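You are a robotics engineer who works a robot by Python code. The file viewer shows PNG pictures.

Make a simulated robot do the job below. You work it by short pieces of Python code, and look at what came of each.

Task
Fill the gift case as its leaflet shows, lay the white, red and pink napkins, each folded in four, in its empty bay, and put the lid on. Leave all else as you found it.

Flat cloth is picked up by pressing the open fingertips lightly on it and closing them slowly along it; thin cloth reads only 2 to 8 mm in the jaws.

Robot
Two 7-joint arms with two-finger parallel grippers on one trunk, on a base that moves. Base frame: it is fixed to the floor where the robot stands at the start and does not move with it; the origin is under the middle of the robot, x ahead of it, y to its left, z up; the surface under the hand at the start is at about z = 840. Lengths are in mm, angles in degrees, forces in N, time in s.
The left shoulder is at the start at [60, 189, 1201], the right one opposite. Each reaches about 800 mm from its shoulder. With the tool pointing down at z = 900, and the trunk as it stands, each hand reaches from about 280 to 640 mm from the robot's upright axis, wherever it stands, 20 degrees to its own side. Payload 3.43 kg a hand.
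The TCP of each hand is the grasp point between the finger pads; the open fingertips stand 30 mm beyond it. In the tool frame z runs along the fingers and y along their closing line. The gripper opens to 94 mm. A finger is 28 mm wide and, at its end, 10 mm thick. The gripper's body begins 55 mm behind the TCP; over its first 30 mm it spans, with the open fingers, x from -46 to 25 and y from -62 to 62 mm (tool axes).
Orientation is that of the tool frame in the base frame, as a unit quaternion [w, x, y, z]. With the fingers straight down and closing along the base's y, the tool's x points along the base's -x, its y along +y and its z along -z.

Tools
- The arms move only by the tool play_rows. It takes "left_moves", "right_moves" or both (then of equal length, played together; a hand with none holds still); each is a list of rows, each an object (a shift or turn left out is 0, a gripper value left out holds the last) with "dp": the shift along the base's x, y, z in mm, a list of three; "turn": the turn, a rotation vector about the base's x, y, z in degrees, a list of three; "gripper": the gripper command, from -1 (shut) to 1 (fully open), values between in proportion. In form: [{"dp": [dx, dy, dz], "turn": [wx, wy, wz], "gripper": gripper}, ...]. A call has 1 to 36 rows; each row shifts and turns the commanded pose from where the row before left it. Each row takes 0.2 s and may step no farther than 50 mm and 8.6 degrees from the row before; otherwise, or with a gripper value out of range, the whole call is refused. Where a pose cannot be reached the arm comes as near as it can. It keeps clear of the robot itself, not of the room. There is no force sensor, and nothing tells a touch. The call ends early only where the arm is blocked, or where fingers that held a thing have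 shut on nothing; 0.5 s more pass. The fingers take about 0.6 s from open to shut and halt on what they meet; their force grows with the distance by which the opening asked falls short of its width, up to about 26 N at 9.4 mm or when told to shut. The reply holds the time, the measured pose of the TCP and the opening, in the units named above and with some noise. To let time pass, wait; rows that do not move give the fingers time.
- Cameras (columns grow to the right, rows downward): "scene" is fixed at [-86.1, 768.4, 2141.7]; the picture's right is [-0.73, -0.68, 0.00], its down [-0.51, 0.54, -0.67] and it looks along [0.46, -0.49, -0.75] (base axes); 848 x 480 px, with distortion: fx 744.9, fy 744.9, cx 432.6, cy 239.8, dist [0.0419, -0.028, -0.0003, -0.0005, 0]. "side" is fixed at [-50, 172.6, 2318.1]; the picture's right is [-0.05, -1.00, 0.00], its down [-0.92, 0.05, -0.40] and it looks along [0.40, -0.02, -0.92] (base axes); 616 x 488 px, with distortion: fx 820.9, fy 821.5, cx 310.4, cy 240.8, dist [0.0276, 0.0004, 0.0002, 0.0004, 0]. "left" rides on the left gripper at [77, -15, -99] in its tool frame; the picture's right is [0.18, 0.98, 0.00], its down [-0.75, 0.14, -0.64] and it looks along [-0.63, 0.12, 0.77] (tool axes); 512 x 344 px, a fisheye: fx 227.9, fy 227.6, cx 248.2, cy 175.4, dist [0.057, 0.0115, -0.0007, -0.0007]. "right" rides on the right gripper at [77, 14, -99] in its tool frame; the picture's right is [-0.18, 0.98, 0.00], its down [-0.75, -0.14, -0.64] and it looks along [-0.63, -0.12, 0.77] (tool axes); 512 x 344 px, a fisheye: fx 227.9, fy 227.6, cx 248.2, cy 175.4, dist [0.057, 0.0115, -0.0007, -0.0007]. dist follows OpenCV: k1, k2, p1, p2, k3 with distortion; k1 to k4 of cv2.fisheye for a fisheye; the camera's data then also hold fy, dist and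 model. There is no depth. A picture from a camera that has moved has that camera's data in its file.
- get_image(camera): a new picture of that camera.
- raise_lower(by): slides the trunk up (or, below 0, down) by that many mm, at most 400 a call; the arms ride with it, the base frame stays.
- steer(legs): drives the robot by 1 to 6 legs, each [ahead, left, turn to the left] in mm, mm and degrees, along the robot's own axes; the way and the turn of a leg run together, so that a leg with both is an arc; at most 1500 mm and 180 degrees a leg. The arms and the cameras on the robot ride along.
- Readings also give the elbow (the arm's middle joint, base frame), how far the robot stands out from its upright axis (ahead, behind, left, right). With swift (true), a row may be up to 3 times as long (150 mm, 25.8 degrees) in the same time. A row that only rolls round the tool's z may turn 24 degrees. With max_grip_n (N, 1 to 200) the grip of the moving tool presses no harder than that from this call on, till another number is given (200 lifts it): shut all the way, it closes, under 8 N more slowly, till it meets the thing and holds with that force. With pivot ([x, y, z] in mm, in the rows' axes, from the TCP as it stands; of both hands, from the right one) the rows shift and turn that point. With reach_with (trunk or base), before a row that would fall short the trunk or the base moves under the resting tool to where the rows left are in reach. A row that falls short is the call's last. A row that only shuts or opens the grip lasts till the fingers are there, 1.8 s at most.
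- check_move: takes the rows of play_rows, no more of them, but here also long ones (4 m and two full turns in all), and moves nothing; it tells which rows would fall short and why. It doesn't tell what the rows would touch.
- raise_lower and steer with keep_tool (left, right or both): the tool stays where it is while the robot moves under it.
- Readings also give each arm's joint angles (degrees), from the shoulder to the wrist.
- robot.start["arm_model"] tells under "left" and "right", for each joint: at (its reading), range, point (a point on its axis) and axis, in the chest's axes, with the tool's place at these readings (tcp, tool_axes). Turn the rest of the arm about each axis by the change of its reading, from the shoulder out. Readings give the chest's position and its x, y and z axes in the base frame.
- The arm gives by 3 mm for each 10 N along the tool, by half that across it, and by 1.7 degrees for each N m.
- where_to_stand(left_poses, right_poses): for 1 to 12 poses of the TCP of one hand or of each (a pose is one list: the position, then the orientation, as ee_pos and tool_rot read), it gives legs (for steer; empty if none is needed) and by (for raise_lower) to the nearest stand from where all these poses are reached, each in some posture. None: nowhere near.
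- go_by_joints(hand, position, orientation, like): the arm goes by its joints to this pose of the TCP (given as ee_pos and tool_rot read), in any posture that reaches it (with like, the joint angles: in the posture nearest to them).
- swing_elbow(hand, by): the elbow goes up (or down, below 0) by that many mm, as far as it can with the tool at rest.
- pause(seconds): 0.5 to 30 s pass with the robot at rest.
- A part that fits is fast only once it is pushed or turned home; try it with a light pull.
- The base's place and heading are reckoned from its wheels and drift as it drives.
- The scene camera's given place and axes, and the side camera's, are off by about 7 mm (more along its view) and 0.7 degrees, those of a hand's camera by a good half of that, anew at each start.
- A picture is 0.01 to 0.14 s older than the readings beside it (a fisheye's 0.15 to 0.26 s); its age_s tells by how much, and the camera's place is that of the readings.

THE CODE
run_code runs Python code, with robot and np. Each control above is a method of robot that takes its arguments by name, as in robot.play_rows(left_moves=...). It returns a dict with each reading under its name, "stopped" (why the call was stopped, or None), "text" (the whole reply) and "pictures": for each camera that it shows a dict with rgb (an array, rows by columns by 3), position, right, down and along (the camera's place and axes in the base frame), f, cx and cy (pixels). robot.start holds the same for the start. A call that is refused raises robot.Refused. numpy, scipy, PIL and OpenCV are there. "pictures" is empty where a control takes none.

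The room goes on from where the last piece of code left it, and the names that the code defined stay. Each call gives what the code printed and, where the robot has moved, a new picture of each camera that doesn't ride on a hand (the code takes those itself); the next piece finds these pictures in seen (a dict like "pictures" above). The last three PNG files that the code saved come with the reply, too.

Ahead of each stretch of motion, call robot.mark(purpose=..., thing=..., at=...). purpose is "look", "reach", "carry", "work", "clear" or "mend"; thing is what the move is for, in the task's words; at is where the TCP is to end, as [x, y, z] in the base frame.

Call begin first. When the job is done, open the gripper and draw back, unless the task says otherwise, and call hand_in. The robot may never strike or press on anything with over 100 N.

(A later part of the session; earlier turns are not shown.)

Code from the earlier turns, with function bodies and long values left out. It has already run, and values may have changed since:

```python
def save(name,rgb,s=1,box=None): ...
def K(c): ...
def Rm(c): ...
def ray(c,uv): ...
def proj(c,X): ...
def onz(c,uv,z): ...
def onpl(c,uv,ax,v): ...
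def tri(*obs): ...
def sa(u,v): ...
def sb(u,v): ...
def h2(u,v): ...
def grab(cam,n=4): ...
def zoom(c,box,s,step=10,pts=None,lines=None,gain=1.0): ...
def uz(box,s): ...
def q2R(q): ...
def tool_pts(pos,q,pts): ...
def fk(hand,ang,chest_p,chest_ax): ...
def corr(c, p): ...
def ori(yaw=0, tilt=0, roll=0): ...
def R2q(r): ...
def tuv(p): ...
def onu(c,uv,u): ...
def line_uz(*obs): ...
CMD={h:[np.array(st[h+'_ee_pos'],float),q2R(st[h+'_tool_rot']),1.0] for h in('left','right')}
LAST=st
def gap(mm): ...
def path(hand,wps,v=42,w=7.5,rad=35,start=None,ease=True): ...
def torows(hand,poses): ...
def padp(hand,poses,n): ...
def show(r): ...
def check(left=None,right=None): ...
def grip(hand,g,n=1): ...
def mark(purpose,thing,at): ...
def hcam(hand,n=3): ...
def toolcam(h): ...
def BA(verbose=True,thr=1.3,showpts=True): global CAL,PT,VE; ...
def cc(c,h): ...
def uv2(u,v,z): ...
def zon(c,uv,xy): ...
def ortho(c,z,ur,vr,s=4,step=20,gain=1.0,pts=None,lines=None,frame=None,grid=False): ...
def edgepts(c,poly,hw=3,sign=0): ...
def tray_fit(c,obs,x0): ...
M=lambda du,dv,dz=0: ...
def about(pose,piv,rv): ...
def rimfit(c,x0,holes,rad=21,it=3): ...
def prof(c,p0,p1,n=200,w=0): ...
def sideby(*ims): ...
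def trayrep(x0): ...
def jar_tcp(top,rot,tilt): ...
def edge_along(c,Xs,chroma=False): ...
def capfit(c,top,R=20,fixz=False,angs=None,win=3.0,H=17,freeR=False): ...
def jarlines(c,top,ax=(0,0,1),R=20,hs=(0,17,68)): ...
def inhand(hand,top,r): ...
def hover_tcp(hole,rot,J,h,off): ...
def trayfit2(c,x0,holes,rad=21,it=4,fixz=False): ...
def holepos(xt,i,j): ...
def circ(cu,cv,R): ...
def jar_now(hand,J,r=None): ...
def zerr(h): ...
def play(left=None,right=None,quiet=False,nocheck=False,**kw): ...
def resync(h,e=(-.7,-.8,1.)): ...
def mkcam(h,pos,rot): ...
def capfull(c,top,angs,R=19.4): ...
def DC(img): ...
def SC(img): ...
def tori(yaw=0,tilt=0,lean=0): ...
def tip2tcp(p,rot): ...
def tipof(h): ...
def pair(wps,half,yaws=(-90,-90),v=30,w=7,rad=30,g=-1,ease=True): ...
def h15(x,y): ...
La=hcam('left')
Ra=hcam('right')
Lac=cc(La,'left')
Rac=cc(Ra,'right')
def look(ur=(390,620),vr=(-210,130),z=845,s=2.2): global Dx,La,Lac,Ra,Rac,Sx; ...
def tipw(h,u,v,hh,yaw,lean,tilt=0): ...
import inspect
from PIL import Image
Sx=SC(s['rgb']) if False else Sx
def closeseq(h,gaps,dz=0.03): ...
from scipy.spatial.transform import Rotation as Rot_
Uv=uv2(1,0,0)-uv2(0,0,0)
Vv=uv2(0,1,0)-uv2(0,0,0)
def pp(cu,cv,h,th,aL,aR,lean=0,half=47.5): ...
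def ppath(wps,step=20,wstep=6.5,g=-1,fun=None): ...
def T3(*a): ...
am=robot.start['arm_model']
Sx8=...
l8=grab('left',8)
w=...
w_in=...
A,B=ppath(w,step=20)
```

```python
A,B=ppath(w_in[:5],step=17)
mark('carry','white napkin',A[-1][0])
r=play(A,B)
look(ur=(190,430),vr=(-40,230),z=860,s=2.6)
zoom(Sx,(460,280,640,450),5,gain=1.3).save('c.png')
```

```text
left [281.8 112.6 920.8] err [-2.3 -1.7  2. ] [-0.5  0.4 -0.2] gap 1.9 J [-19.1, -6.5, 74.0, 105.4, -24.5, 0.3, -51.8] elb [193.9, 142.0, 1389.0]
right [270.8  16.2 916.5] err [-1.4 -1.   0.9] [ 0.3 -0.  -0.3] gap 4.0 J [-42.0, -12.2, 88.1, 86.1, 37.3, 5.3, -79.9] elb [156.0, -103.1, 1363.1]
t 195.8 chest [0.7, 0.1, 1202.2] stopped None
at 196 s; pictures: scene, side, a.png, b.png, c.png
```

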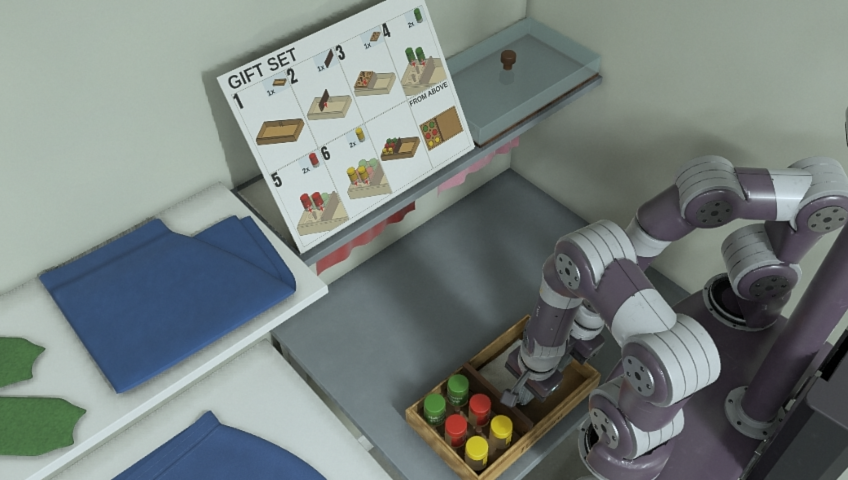

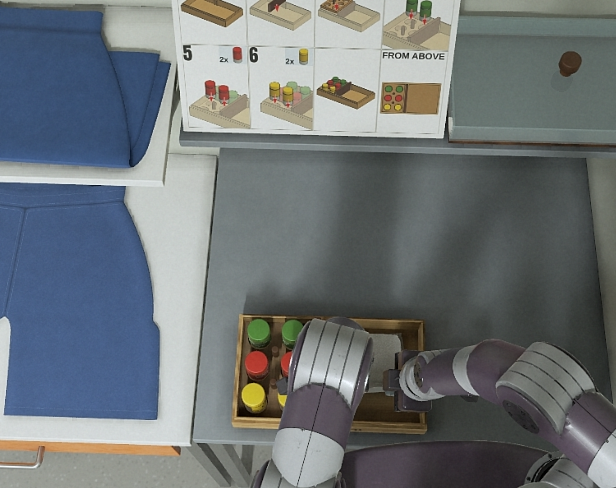

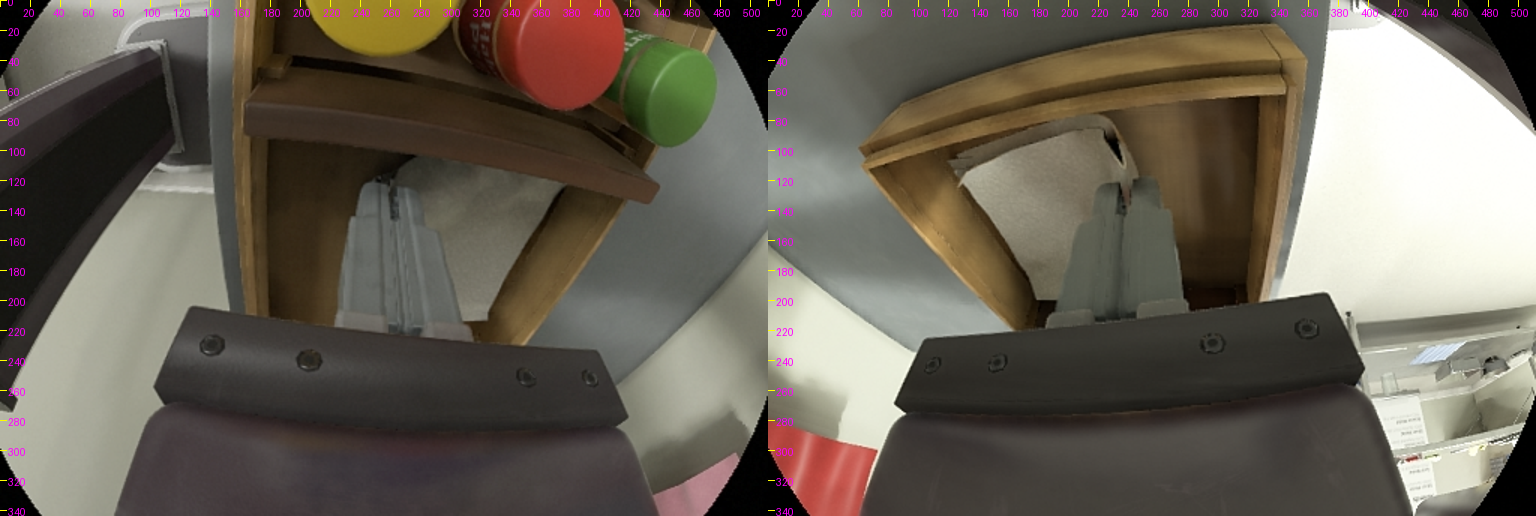

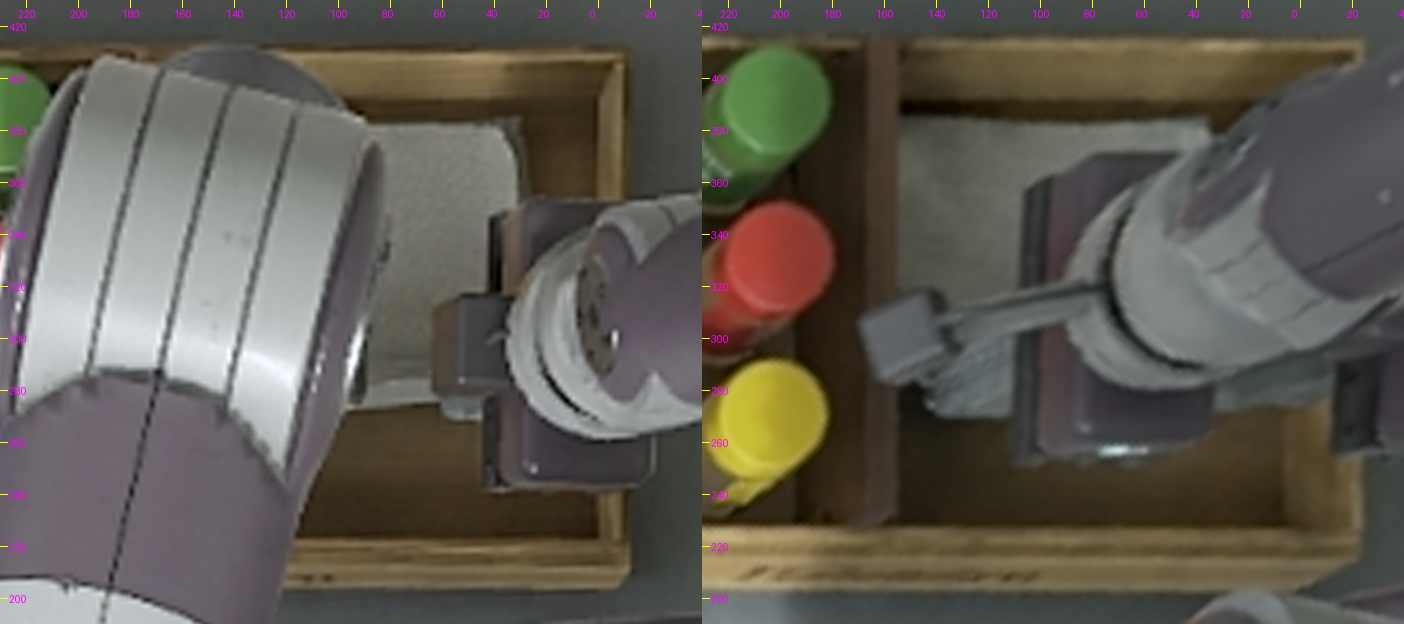

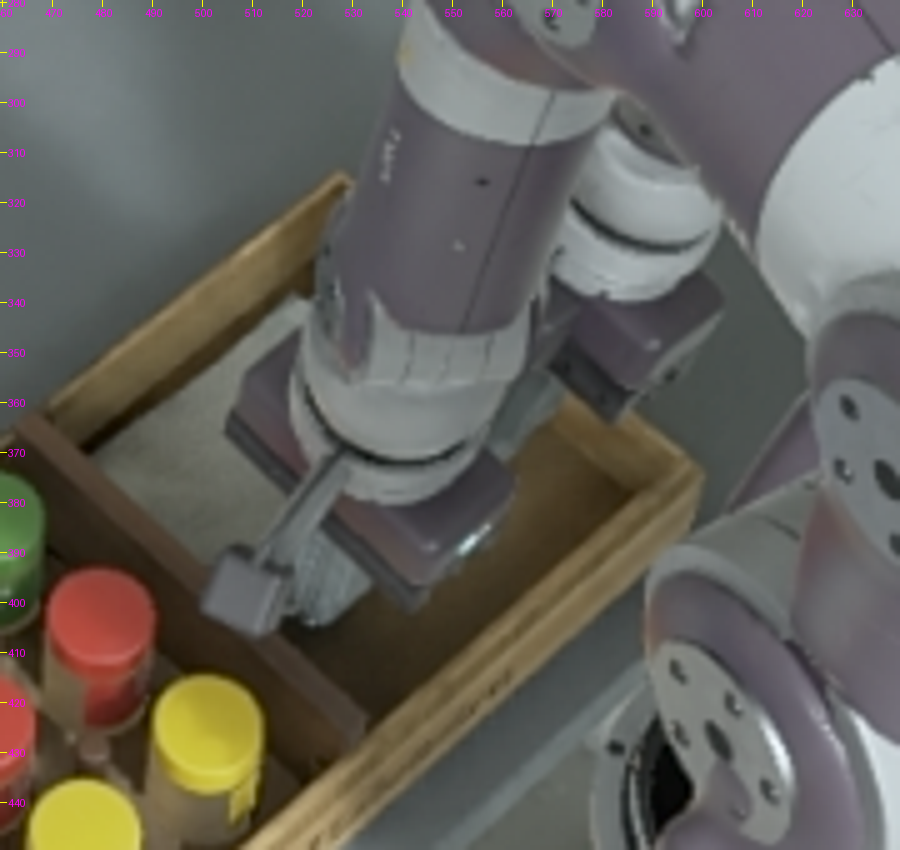

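```python
w=[w_in[4],(256,87,24,90,-1,12,4)]
A,B=ppath(w,step=12)
print(check(A,B))
mark('carry','white napkin',A[-1][0])
r=play(A,B)
look(ur=(190,430),vr=(-40,230),z=860,s=2.6)
a=zoom(La,(230,80,460,260),3.5,gain=1.8); b=zoom(Ra,(60,50,290,230),3.5,gain=1.5)
W=Image.new('RGB',(a.width+b.width,a.height)); W.paste(a,(0,0)); W.paste(b,(a.width,0)); W.save('c.png')
```

```text
every row is in reach
left [265.3 109.5 897.4] err [-2.  -1.3  2.5] [-0.3  0.2 -0.2] gap 2.1 J [-21.0, -2.9, 77.8, 101.6, -23.4, -0.5, -51.0] elb [203.9, 134.0, 1370.0]
right [254.8  13.4 893. ] err [-0.5 -0.3  1.2] [ 0.1  0.2 -0.2] gap 4.0 J [-42.3, -11.8, 95.0, 80.3, 46.9, 7.1, -88.7] elb [155.9, -102.1, 1343.0]
t 197.0 chest [0.6, 0.1, 1203.3] stopped None
at 197 s; pictures: scene, side, a.png, b.png, c.png
```

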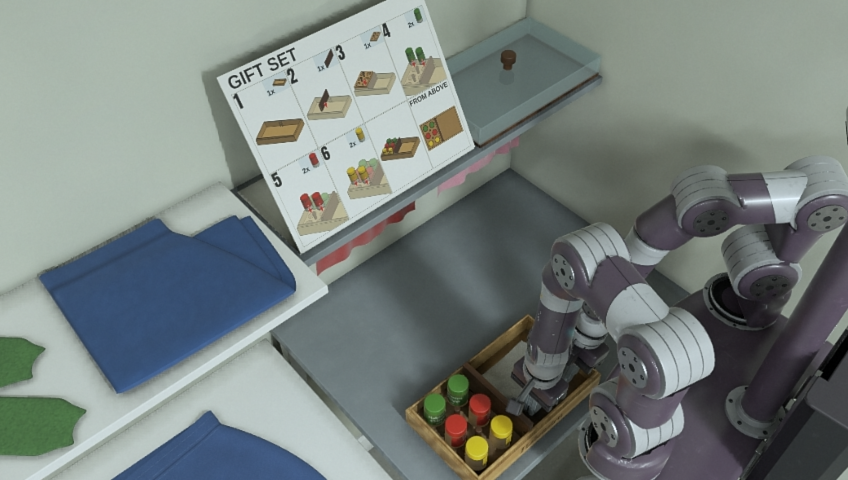

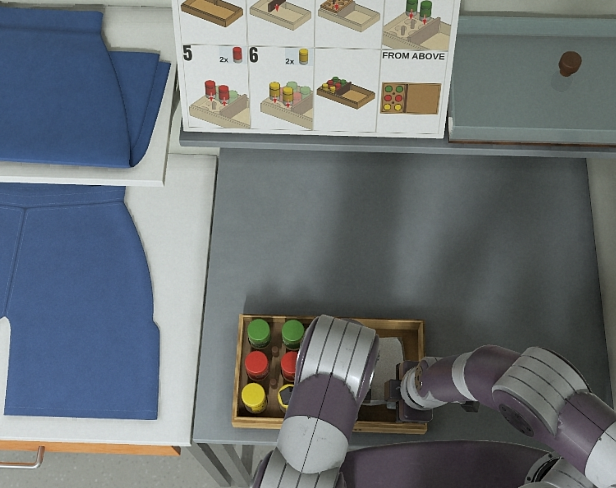

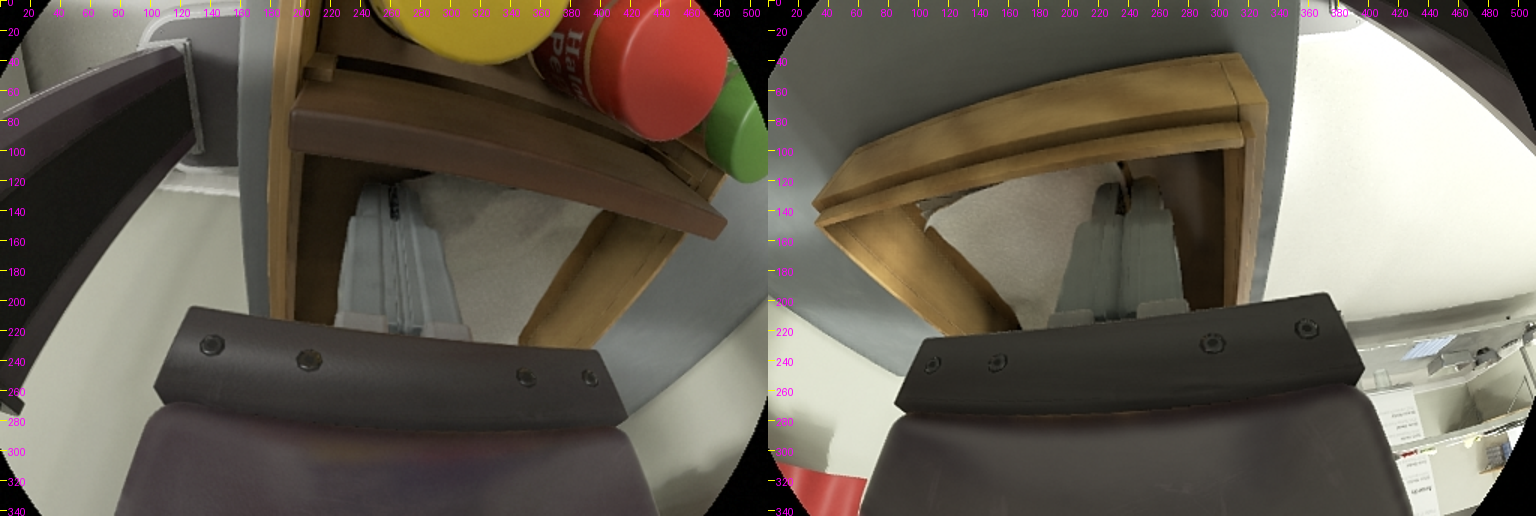

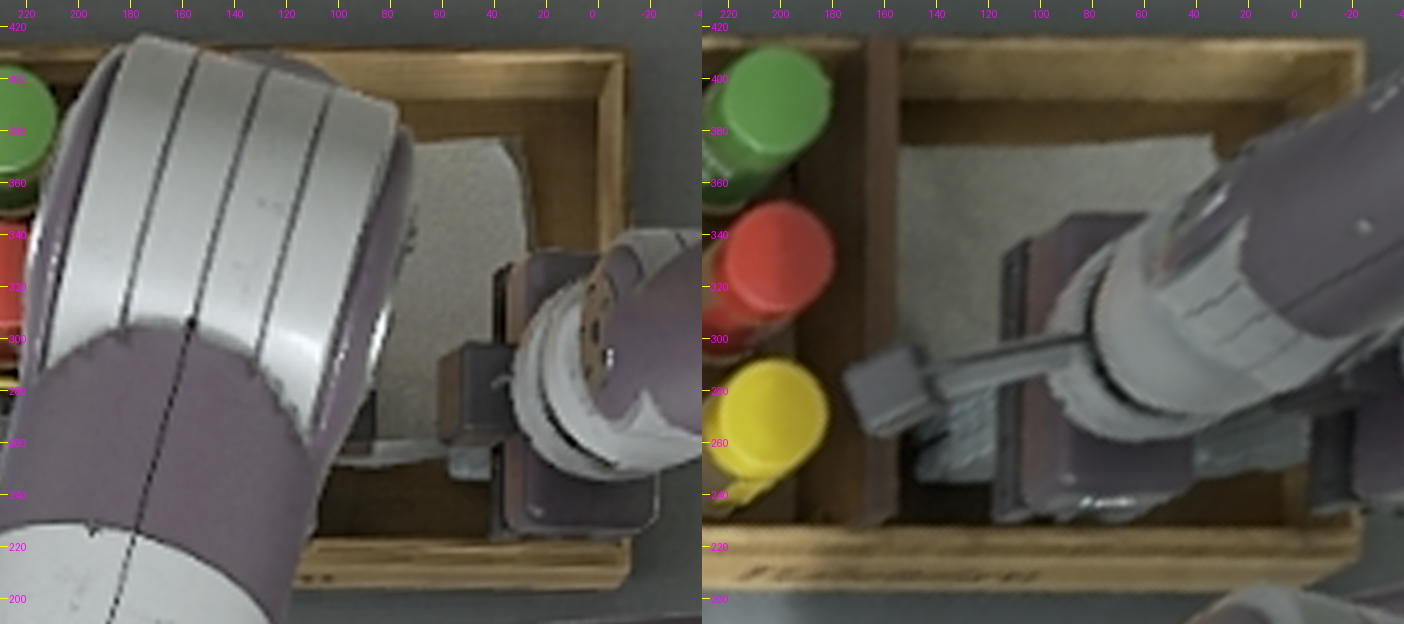

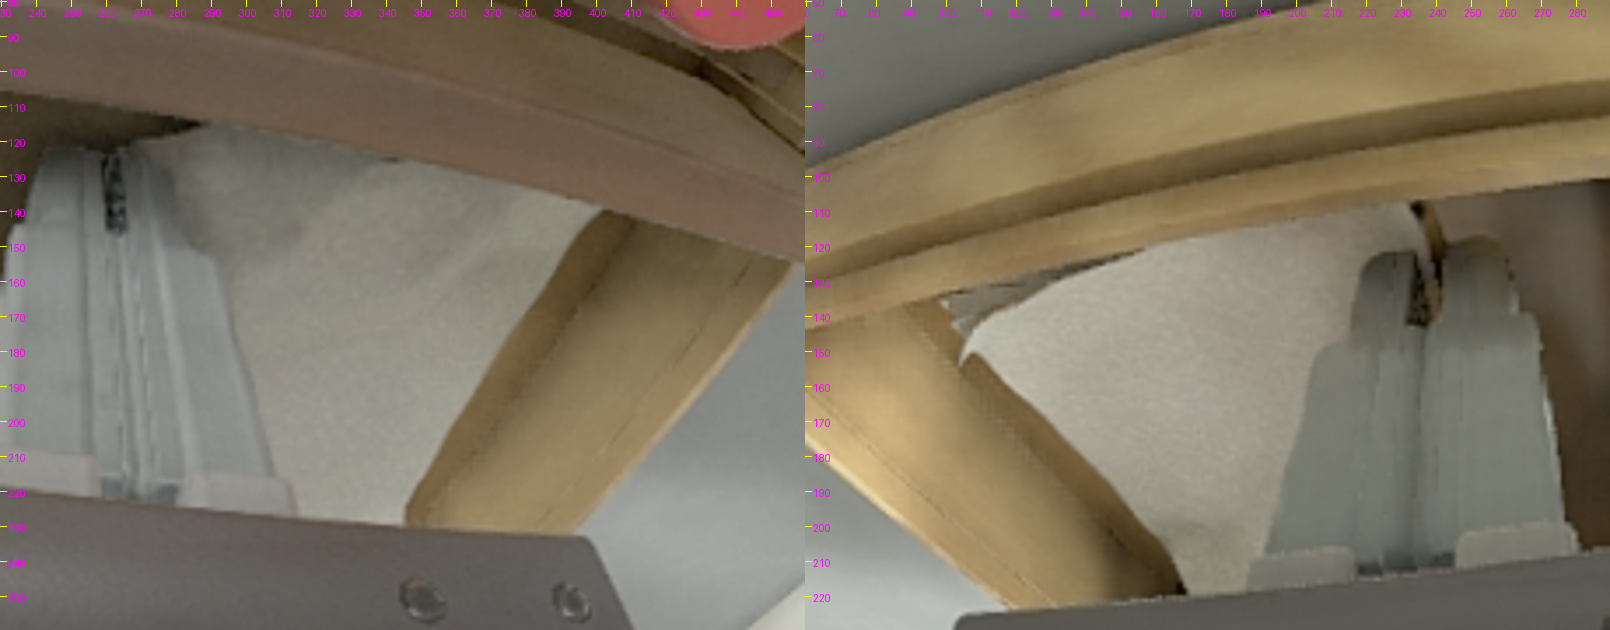

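```python
YAW0={'left':-90,'right':90}
def swing(h,lu,lv,rho=0):
    ax=(-Vv*lu+Uv*lv)
    return Rot_.from_rotvec(np.radians(ax))*tori(YAW0[h]+rho,0,0)
def unswing(h,R):
    z=R.apply([0,0,1]); zu,zv,zz=z@Uv,z@Vv,z[2]
    lam=np.degrees(np.arccos(-zz)); n=np.hypot(zu,zv)+1e-12
    lu,lv=lam*zu/n,lam*zv/n
    rho=np.degrees((swing(h,lu,lv,0).inv()*R).as_rotvec()[2])*-1
    return lu,lv,rho
def wpose(h,u,v,z,lu,lv,rho=0,back=205):
    R=swing(h,lu,lv,rho); return uv2(u,v,z)+back*R.apply([0,0,1]),R
def wof(h,p=None,R=None,back=205):
    if p is None: p,R=CMD[h][0],CMD[h][1]
    return np.r_[tuv(p-back*R.apply([0,0,1])),unswing(h,R)]
for h in ('left','right'):
    x=wof(h); p,R=wpose(h,*x); print(h,x.round(1),np.abs(p-CMD[h][0]).max(),np.degrees((R*CMD[h][1].inv()).magnitude()))
SH={'left':np.array([42,194]),'right':np.array([77,-183])}
def radial(h,u,v,z,lam,rho=0):
    d=np.array([u,v])-SH[h]; d=d/np.linalg.norm(d); return (u,v,z,lam*d[0],lam*d[1],rho)
def both(*a):
    return [wpose('left',*a[:6]),wpose('right',*a[6:])]
def tipw2(h,u,v,z,lu,lv,rho=0):
    R=swing(h,lu,lv,rho); tip=uv2(u,v,z); return wof(h,tip-30*R.apply([0,0,1]),R)
def toolpts():
    P=[]
    for z in (30,0,-30,-55):
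        for x in (-14,14):
            for y in (-22,22): P.append((x,y,z))
    for z in (-55,-85,-105):
        for x in (-46,25):
            for y in (-62,62): P.append((x,y,z))
    for z in np.arange(-105,-250,-20):
        for a in np.arange(0,360,30): P.append((48*np.cos(np.radians(a)),48*np.sin(np.radians(a)),z))
    for x in (62,95):
        for y in (-32,32):
            for z in (-85,-118): P.append((x,y,z))
    return np.array(P,float)
TP=toolpts()
BOX={'shelf':((548,776),(-345,400),(1228,1243)),'leaflet':((548,776),(-5,395),(1243,1560)),'wshelf':((465,800),(400,900),(1245,1275)),
     'wall':((-200,800),(-900,-341),(0,3000)),'case':((207,407),(-10,328),(840,893)),'jars':((225,390),(178,310),(840,916)),'table':((180,776),(-345,395),(700,840))}
def clear(poses,skip=()):
    out={}
    for i,ps in enumerate(poses):
        Q=np.array([tuv(q) for q in ps[0]+ps[1].apply(TP)])
        for nm,b in BOX.items():
            if nm in skip: continue
            lo=np.array([x[0] for x in b]); hi=np.array([x[1] for x in b])
            d=np.linalg.norm(np.maximum(0,np.maximum(lo-Q,Q-hi)),axis=1).min()
            if nm not in out or d<out[nm][0]: out[nm]=(round(d),i)
    return out
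L0,R0=wof('left'),wof('right')
Lw=[L0,L0+[4,2,62,0,0,0],radial('left',268,158,1190,14),radial('left',305,200,1180,45),(350,255,1140,78,3,0),tipw2('left',628,287,1152.5,100,0)]
Rw=[R0,R0+[4,6,62,0,-1,0],radial('right',285,20,1190,8),radial('right',315,20,1185,35),(355,45,1145,74,17,0),tipw2('right',628,79,1152.5,100,0)]
ws=[np.r_[a,b] for a,b in zip(Lw,Rw)]
A,B=ppath(ws,step=32,wstep=7,g=gap(22),fun=both)
print(len(A),check(A,B)); print(clear(A[3:]),clear(B[3:]))
for a,b in list(zip(A,B))[::2]: print(tuv(a[0]+30*a[1].apply([0,0,1])).round(0),tuv(b[0]+30*b[1].apply([0,0,1])).round(0))
```

```text
left [ 241.6  138.6 1099.4    4.    -1.    -0. ] 1.9321078070788644e-10 5.7378607141152e-11
right [ 239.    -5.4 1091.8    3.9   12.     0.4] 1.8521717493058532e-10 5.7834119924447865e-11
24 every row is in reach
{'shelf': (33, 20), 'leaflet': (47, 20), 'wshelf': (83, 20), 'wall': (437, 0), 'case': (49, 0), 'jars': (35, 0), 'table': (102, 0)} {'shelf': (33, 20), 'leaflet': (47, 20), 'wshelf': (279, 20), 'wall': (270, 0), 'case': (46, 0), 'jars': (89, 6), 'table': (99, 0)}
[258. 135. 877.] [255.  44. 874.]
[262. 137. 928.] [259.  46. 924.]
[313. 146. 959.] [302.  43. 956.]
[371. 164. 972.] [336.  58. 961.]
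[430. 187. 993.] [379.  94. 976.]
[ 477.  206. 1017.] [424. 107. 995.]
[ 512.  224. 1038.] [ 472.  105. 1012.]
[ 540.  240. 1057.] [ 518.  102. 1036.]
[ 564.  254. 1076.] [ 556.   98. 1067.]
[ 587.  268. 1099.] [ 585.   95. 1097.]
[ 608.  278. 1124.] [ 609.   87. 1124.]
[ 625.  286. 1148.] [ 626.   80. 1148.]
at 197 s; pictures: scene, side
```

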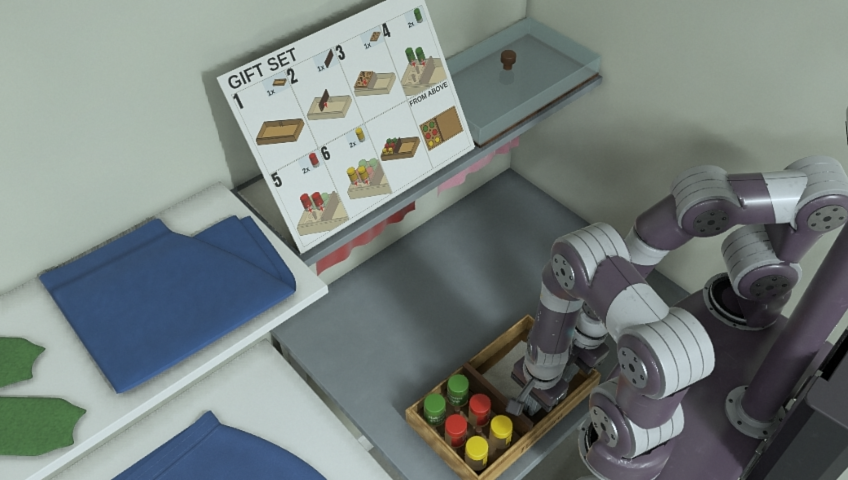

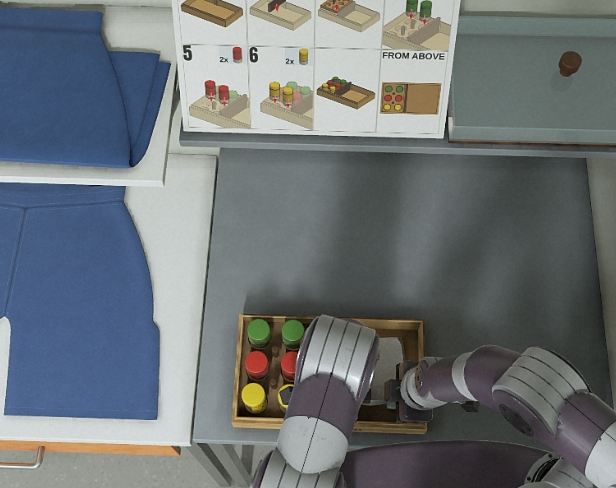

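```python
mark('clear','white napkin',A[5][0])
g22=gap(22)
oa=[(CMD['left'][0],CMD['left'][1],g22)]; ob=[(CMD['right'][0],CMD['right'][1],g22)]
r=play(oa+A[:5],ob+B[:5])
look(ur=(190,430),vr=(-40,230),z=860,s=2.6)
zoom(Sx,(460,280,640,450),5,gain=1.3).save('c.png')
```

```text
left [316.6 117.8 991. ] err [-2.7 -0.6  2.4] [-0.2  0.3 -0.2] gap 22.1 J [-15.4, -0.1, 45.0, 123.7, -28.1, -0.5, -51.9] elb [190.9, 153.1, 1449.9]
right [300.9  11.9 986.4] err [-0.5 -0.3  0.8] [0.3 0.1 0.1] gap 22.1 J [-39.3, 15.2, 30.9, 118.7, 5.9, 7.2, -51.3] elb [198.8, -74.9, 1442.0]
t 199.2 chest [0.7, 0.2, 1203.3] stopped None
at 199 s; pictures: scene, side, a.png, b.png, c.png
```

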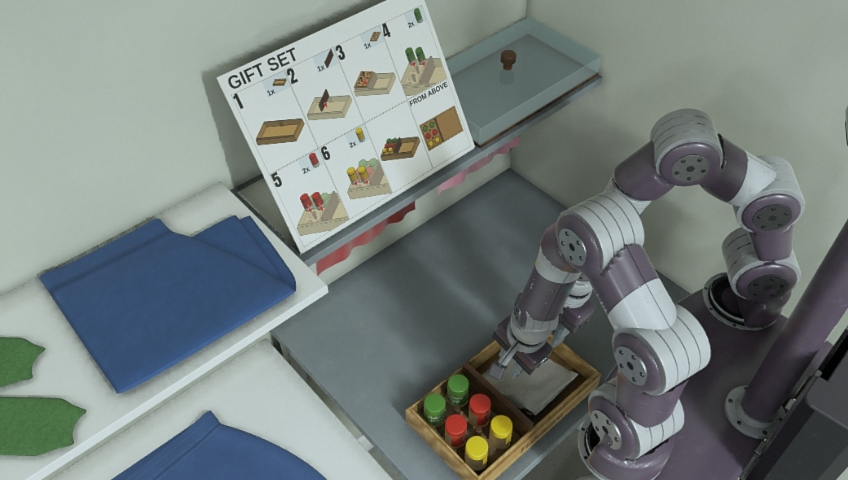

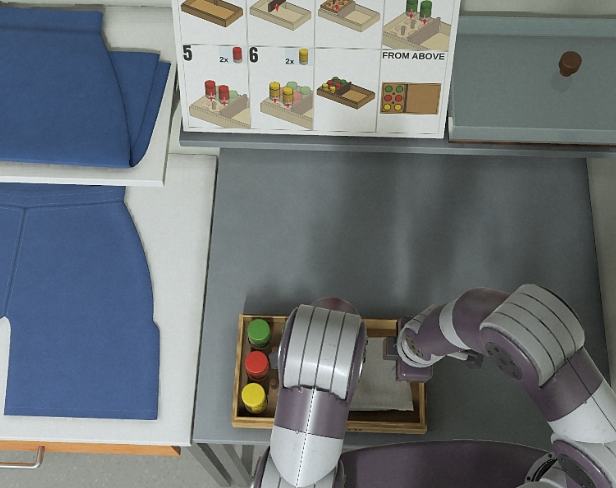

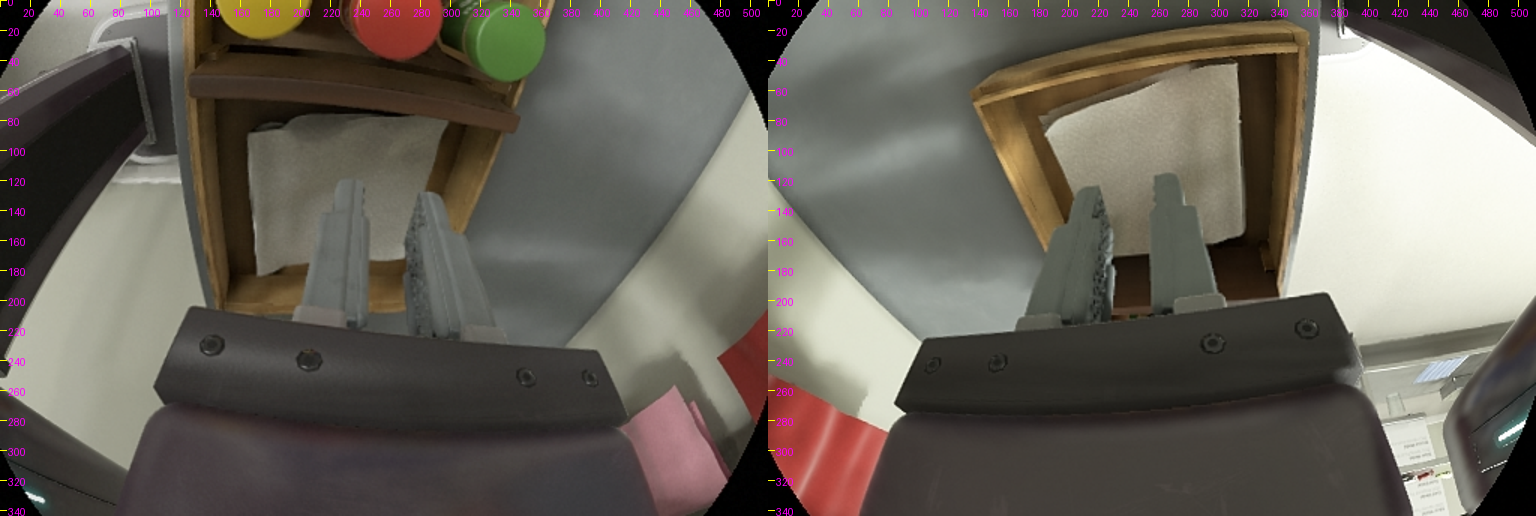

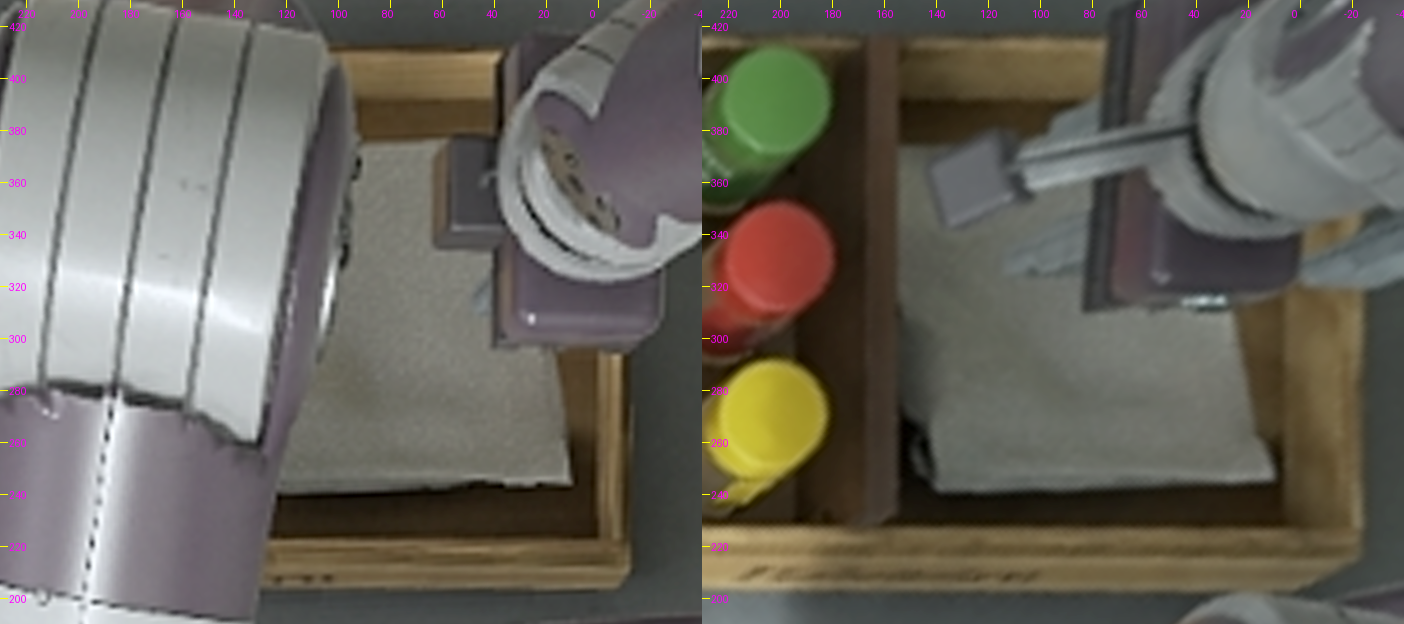

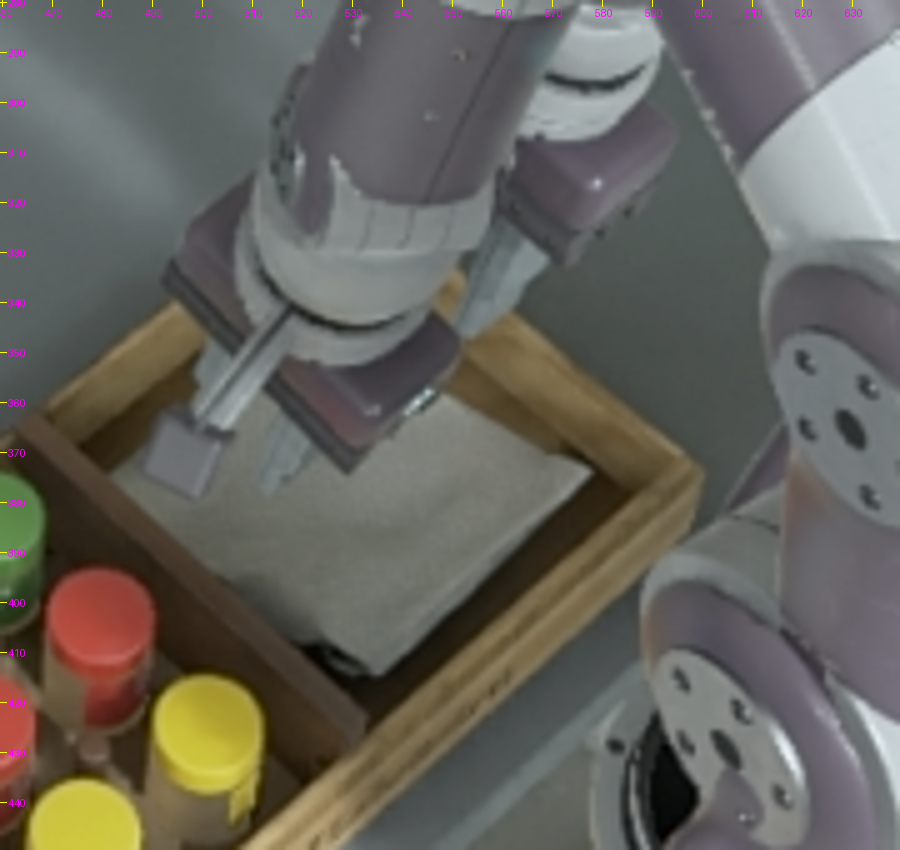

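```python
g32=gap(32)
A2=[(p,R,g32) for p,R,_ in A[5:]]; B2=[(p,R,g32) for p,R,_ in B[5:]]
mark('reach','red napkin',A2[-1][0])
r=play(A2[:12],B2[:12])
look(ur=(190,430),vr=(-40,230),z=860,s=2.6)
keep1=(Lac,Rac)
```

```text
left [ 555.7  201.2 1086. ] err [-1.  -1.6  0.8] [-0.   0.5 -0.3] gap 32.2 J [4.4, 12.4, 49.2, 101.8, -8.9, -55.3, -89.6] elb [249.9, 202.9, 1401.0]
right [ 535.6   41.7 1078.4] err [-0.2  0.3  0.8] [0.1 0.2 0.2] gap 32.0 J [-34.1, 2.0, 75.0, 69.4, 36.0, -38.5, -94.5] elb [199.0, -95.2, 1362.0]
t 203.2 chest [1.6, 0.8, 1200.9] stopped None
at 203 s; pictures: scene, side, a.png, b.png
```

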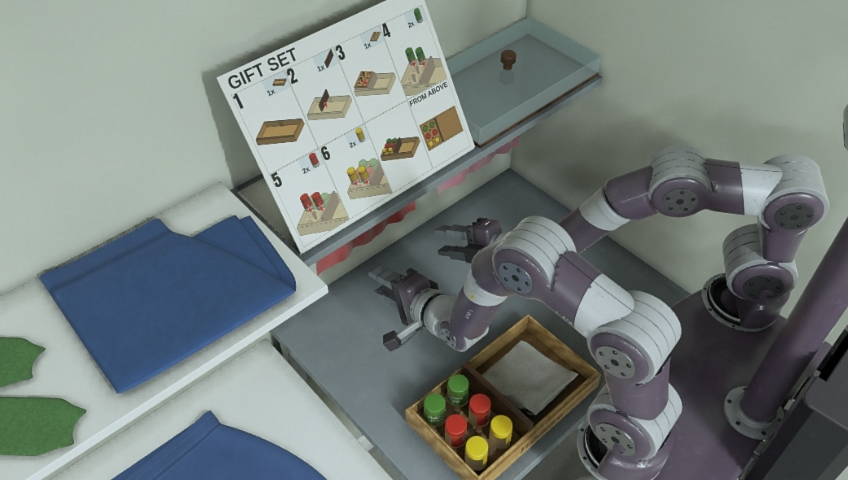

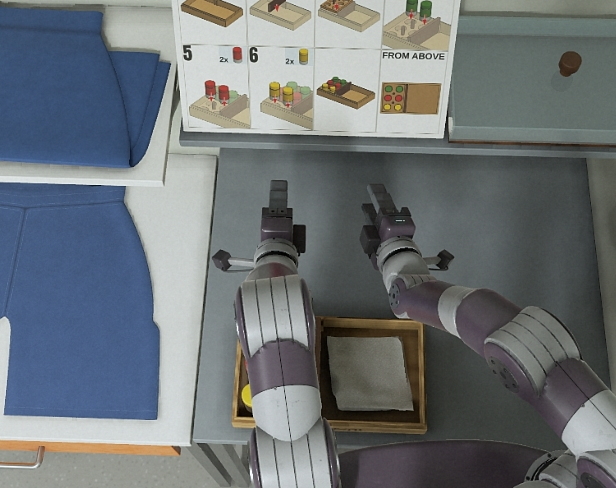

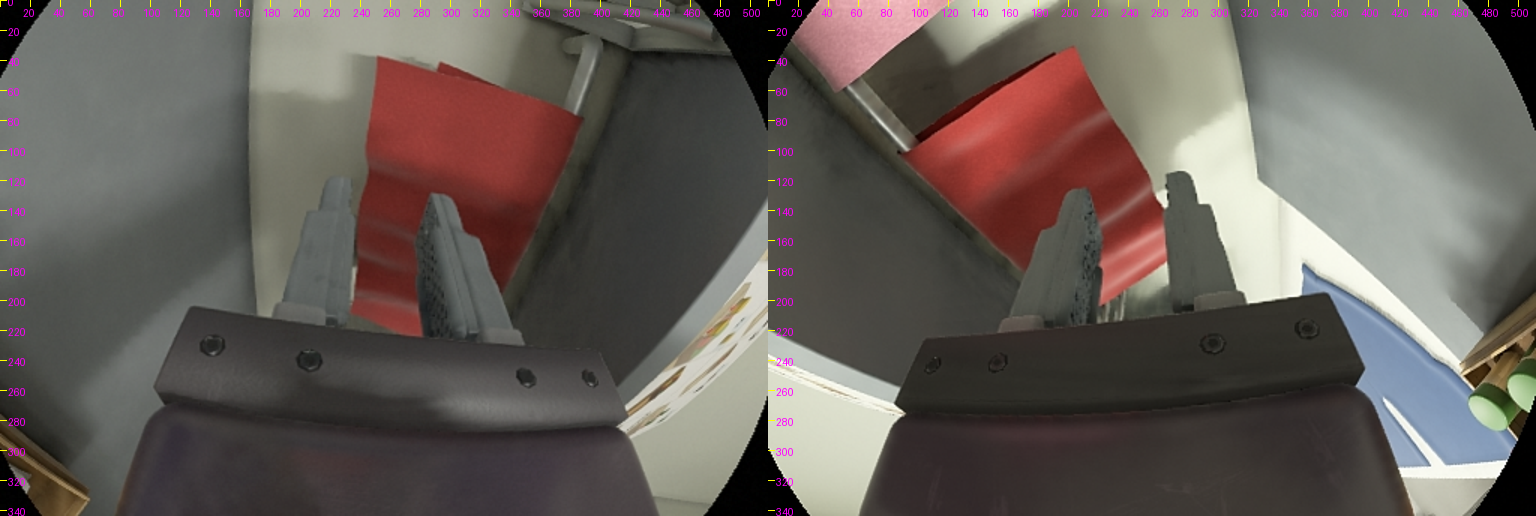

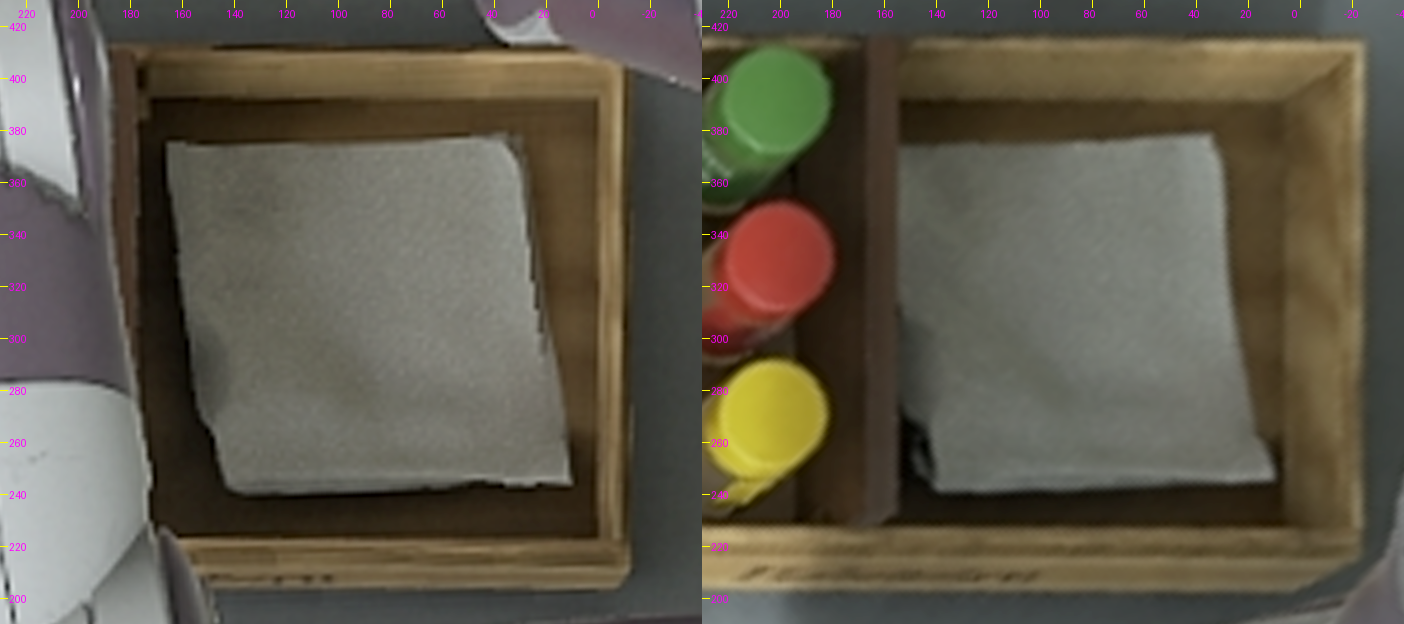

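```python
Lk1=cc(grab('left',6),'left'); Rk1=cc(grab('right',6),'right')
r=play(A2[12:],B2[12:])
Lk2=cc(grab('left',6),'left'); Rk2=cc(grab('right',6),'right')
def cat(ims,fn):
    W=Image.new('RGB',(sum(i.width for i in ims),max(i.height for i in ims))); x=0
    for i in ims: W.paste(i,(x,0)); x+=i.width
    W.save(fn)
cat([zoom(Lk2,(0,0,512,344),1.6,step=20,gain=1.3),zoom(Rk2,(0,0,512,344),1.6,step=20,gain=1.3)],'a.png')
cat([zoom(Lk1,(230,10,420,140),4.3,gain=1.4),zoom(Rk1,(50,20,240,150),4.3,gain=1.4)],'b.png')
```

```text
left [ 621.5  229.2 1149.1] err [-0.9 -1.3  1.8] [ 0.2  0.4 -0.3] gap 32.2 J [9.4, 24.9, 49.9, 83.1, -15.1, -78.4, -84.5] elb [286.1, 226.1, 1354.0]
right [ 602.8   24.  1148.5] err [-0.4  0.6  1.2] [-0.1  0.1  0.5] gap 32.0 J [-34.0, 22.5, 68.9, 51.4, 40.7, -71.1, -113.5] elb [241.0, -67.1, 1309.1]
t 205.1 chest [2.2, 1.0, 1200.9] stopped None
at 205 s; pictures: scene, side, a.png, b.png
```

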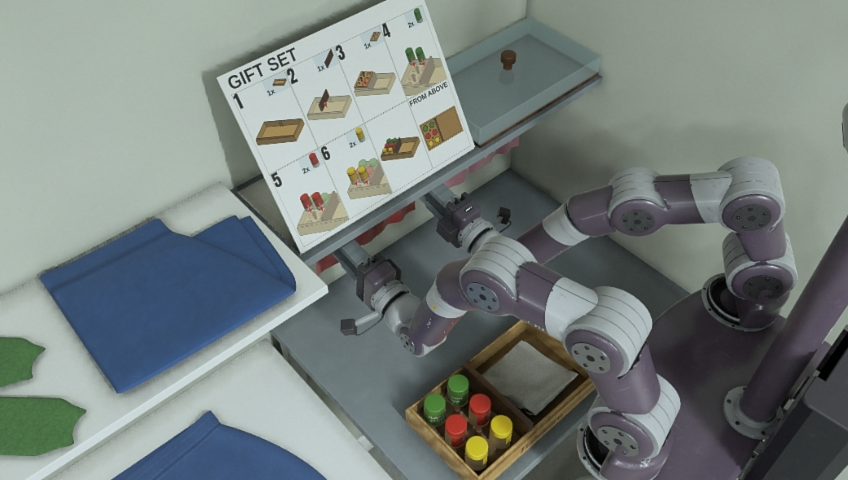

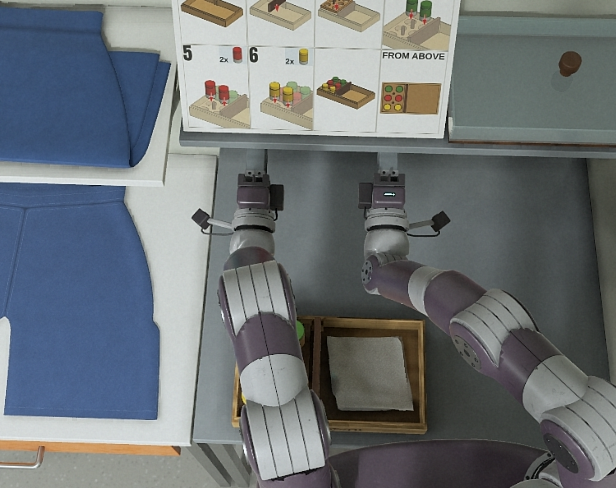

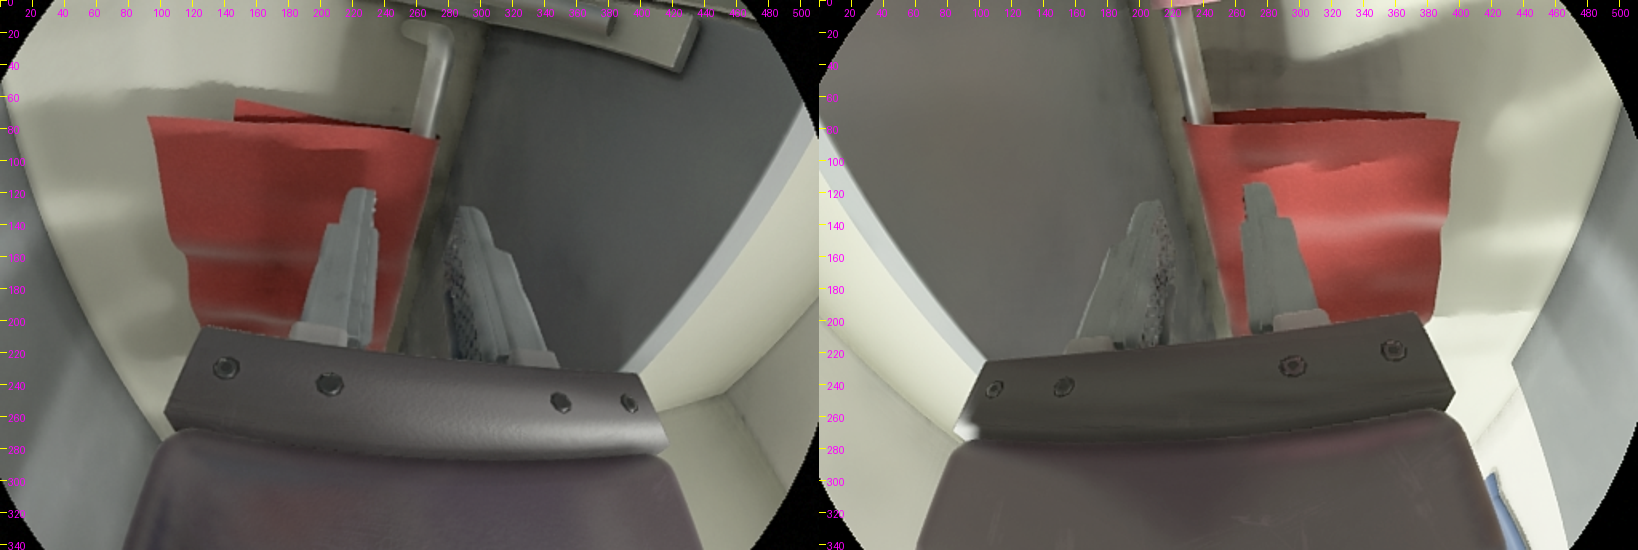

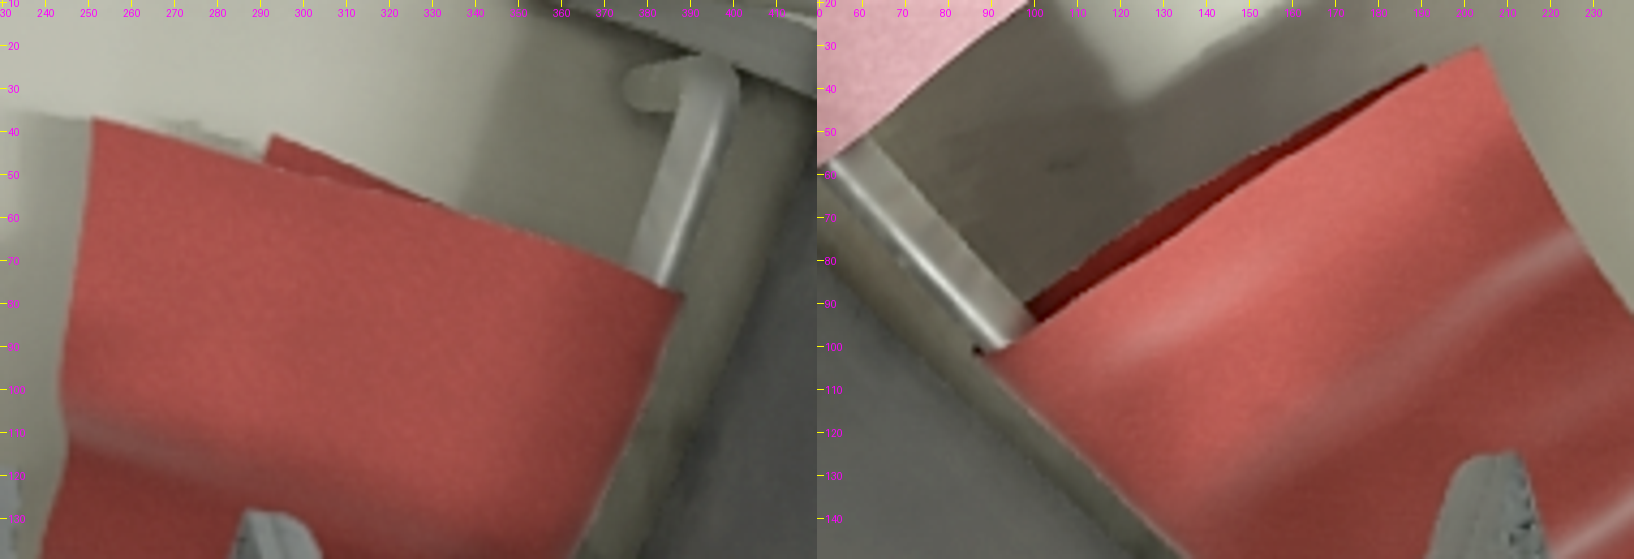

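```python
cat([zoom(Lk2,(80,50,170,110),8,gain=1.4),zoom(Lk2,(230,10,310,120),7,gain=1.6)],'a.png')
cat([zoom(Rk2,(200,0,280,110),7,gain=1.5),zoom(Rk2,(340,50,420,110),8,gain=1.4)],'b.png')
cat([zoom(Lk1,(350,15,410,100),9,gain=1.6),zoom(Rk1,(45,40,125,115),10,gain=1.5)],'c.png')
```

```text
at 205 s; pictures: a.png, b.png, c.png
```

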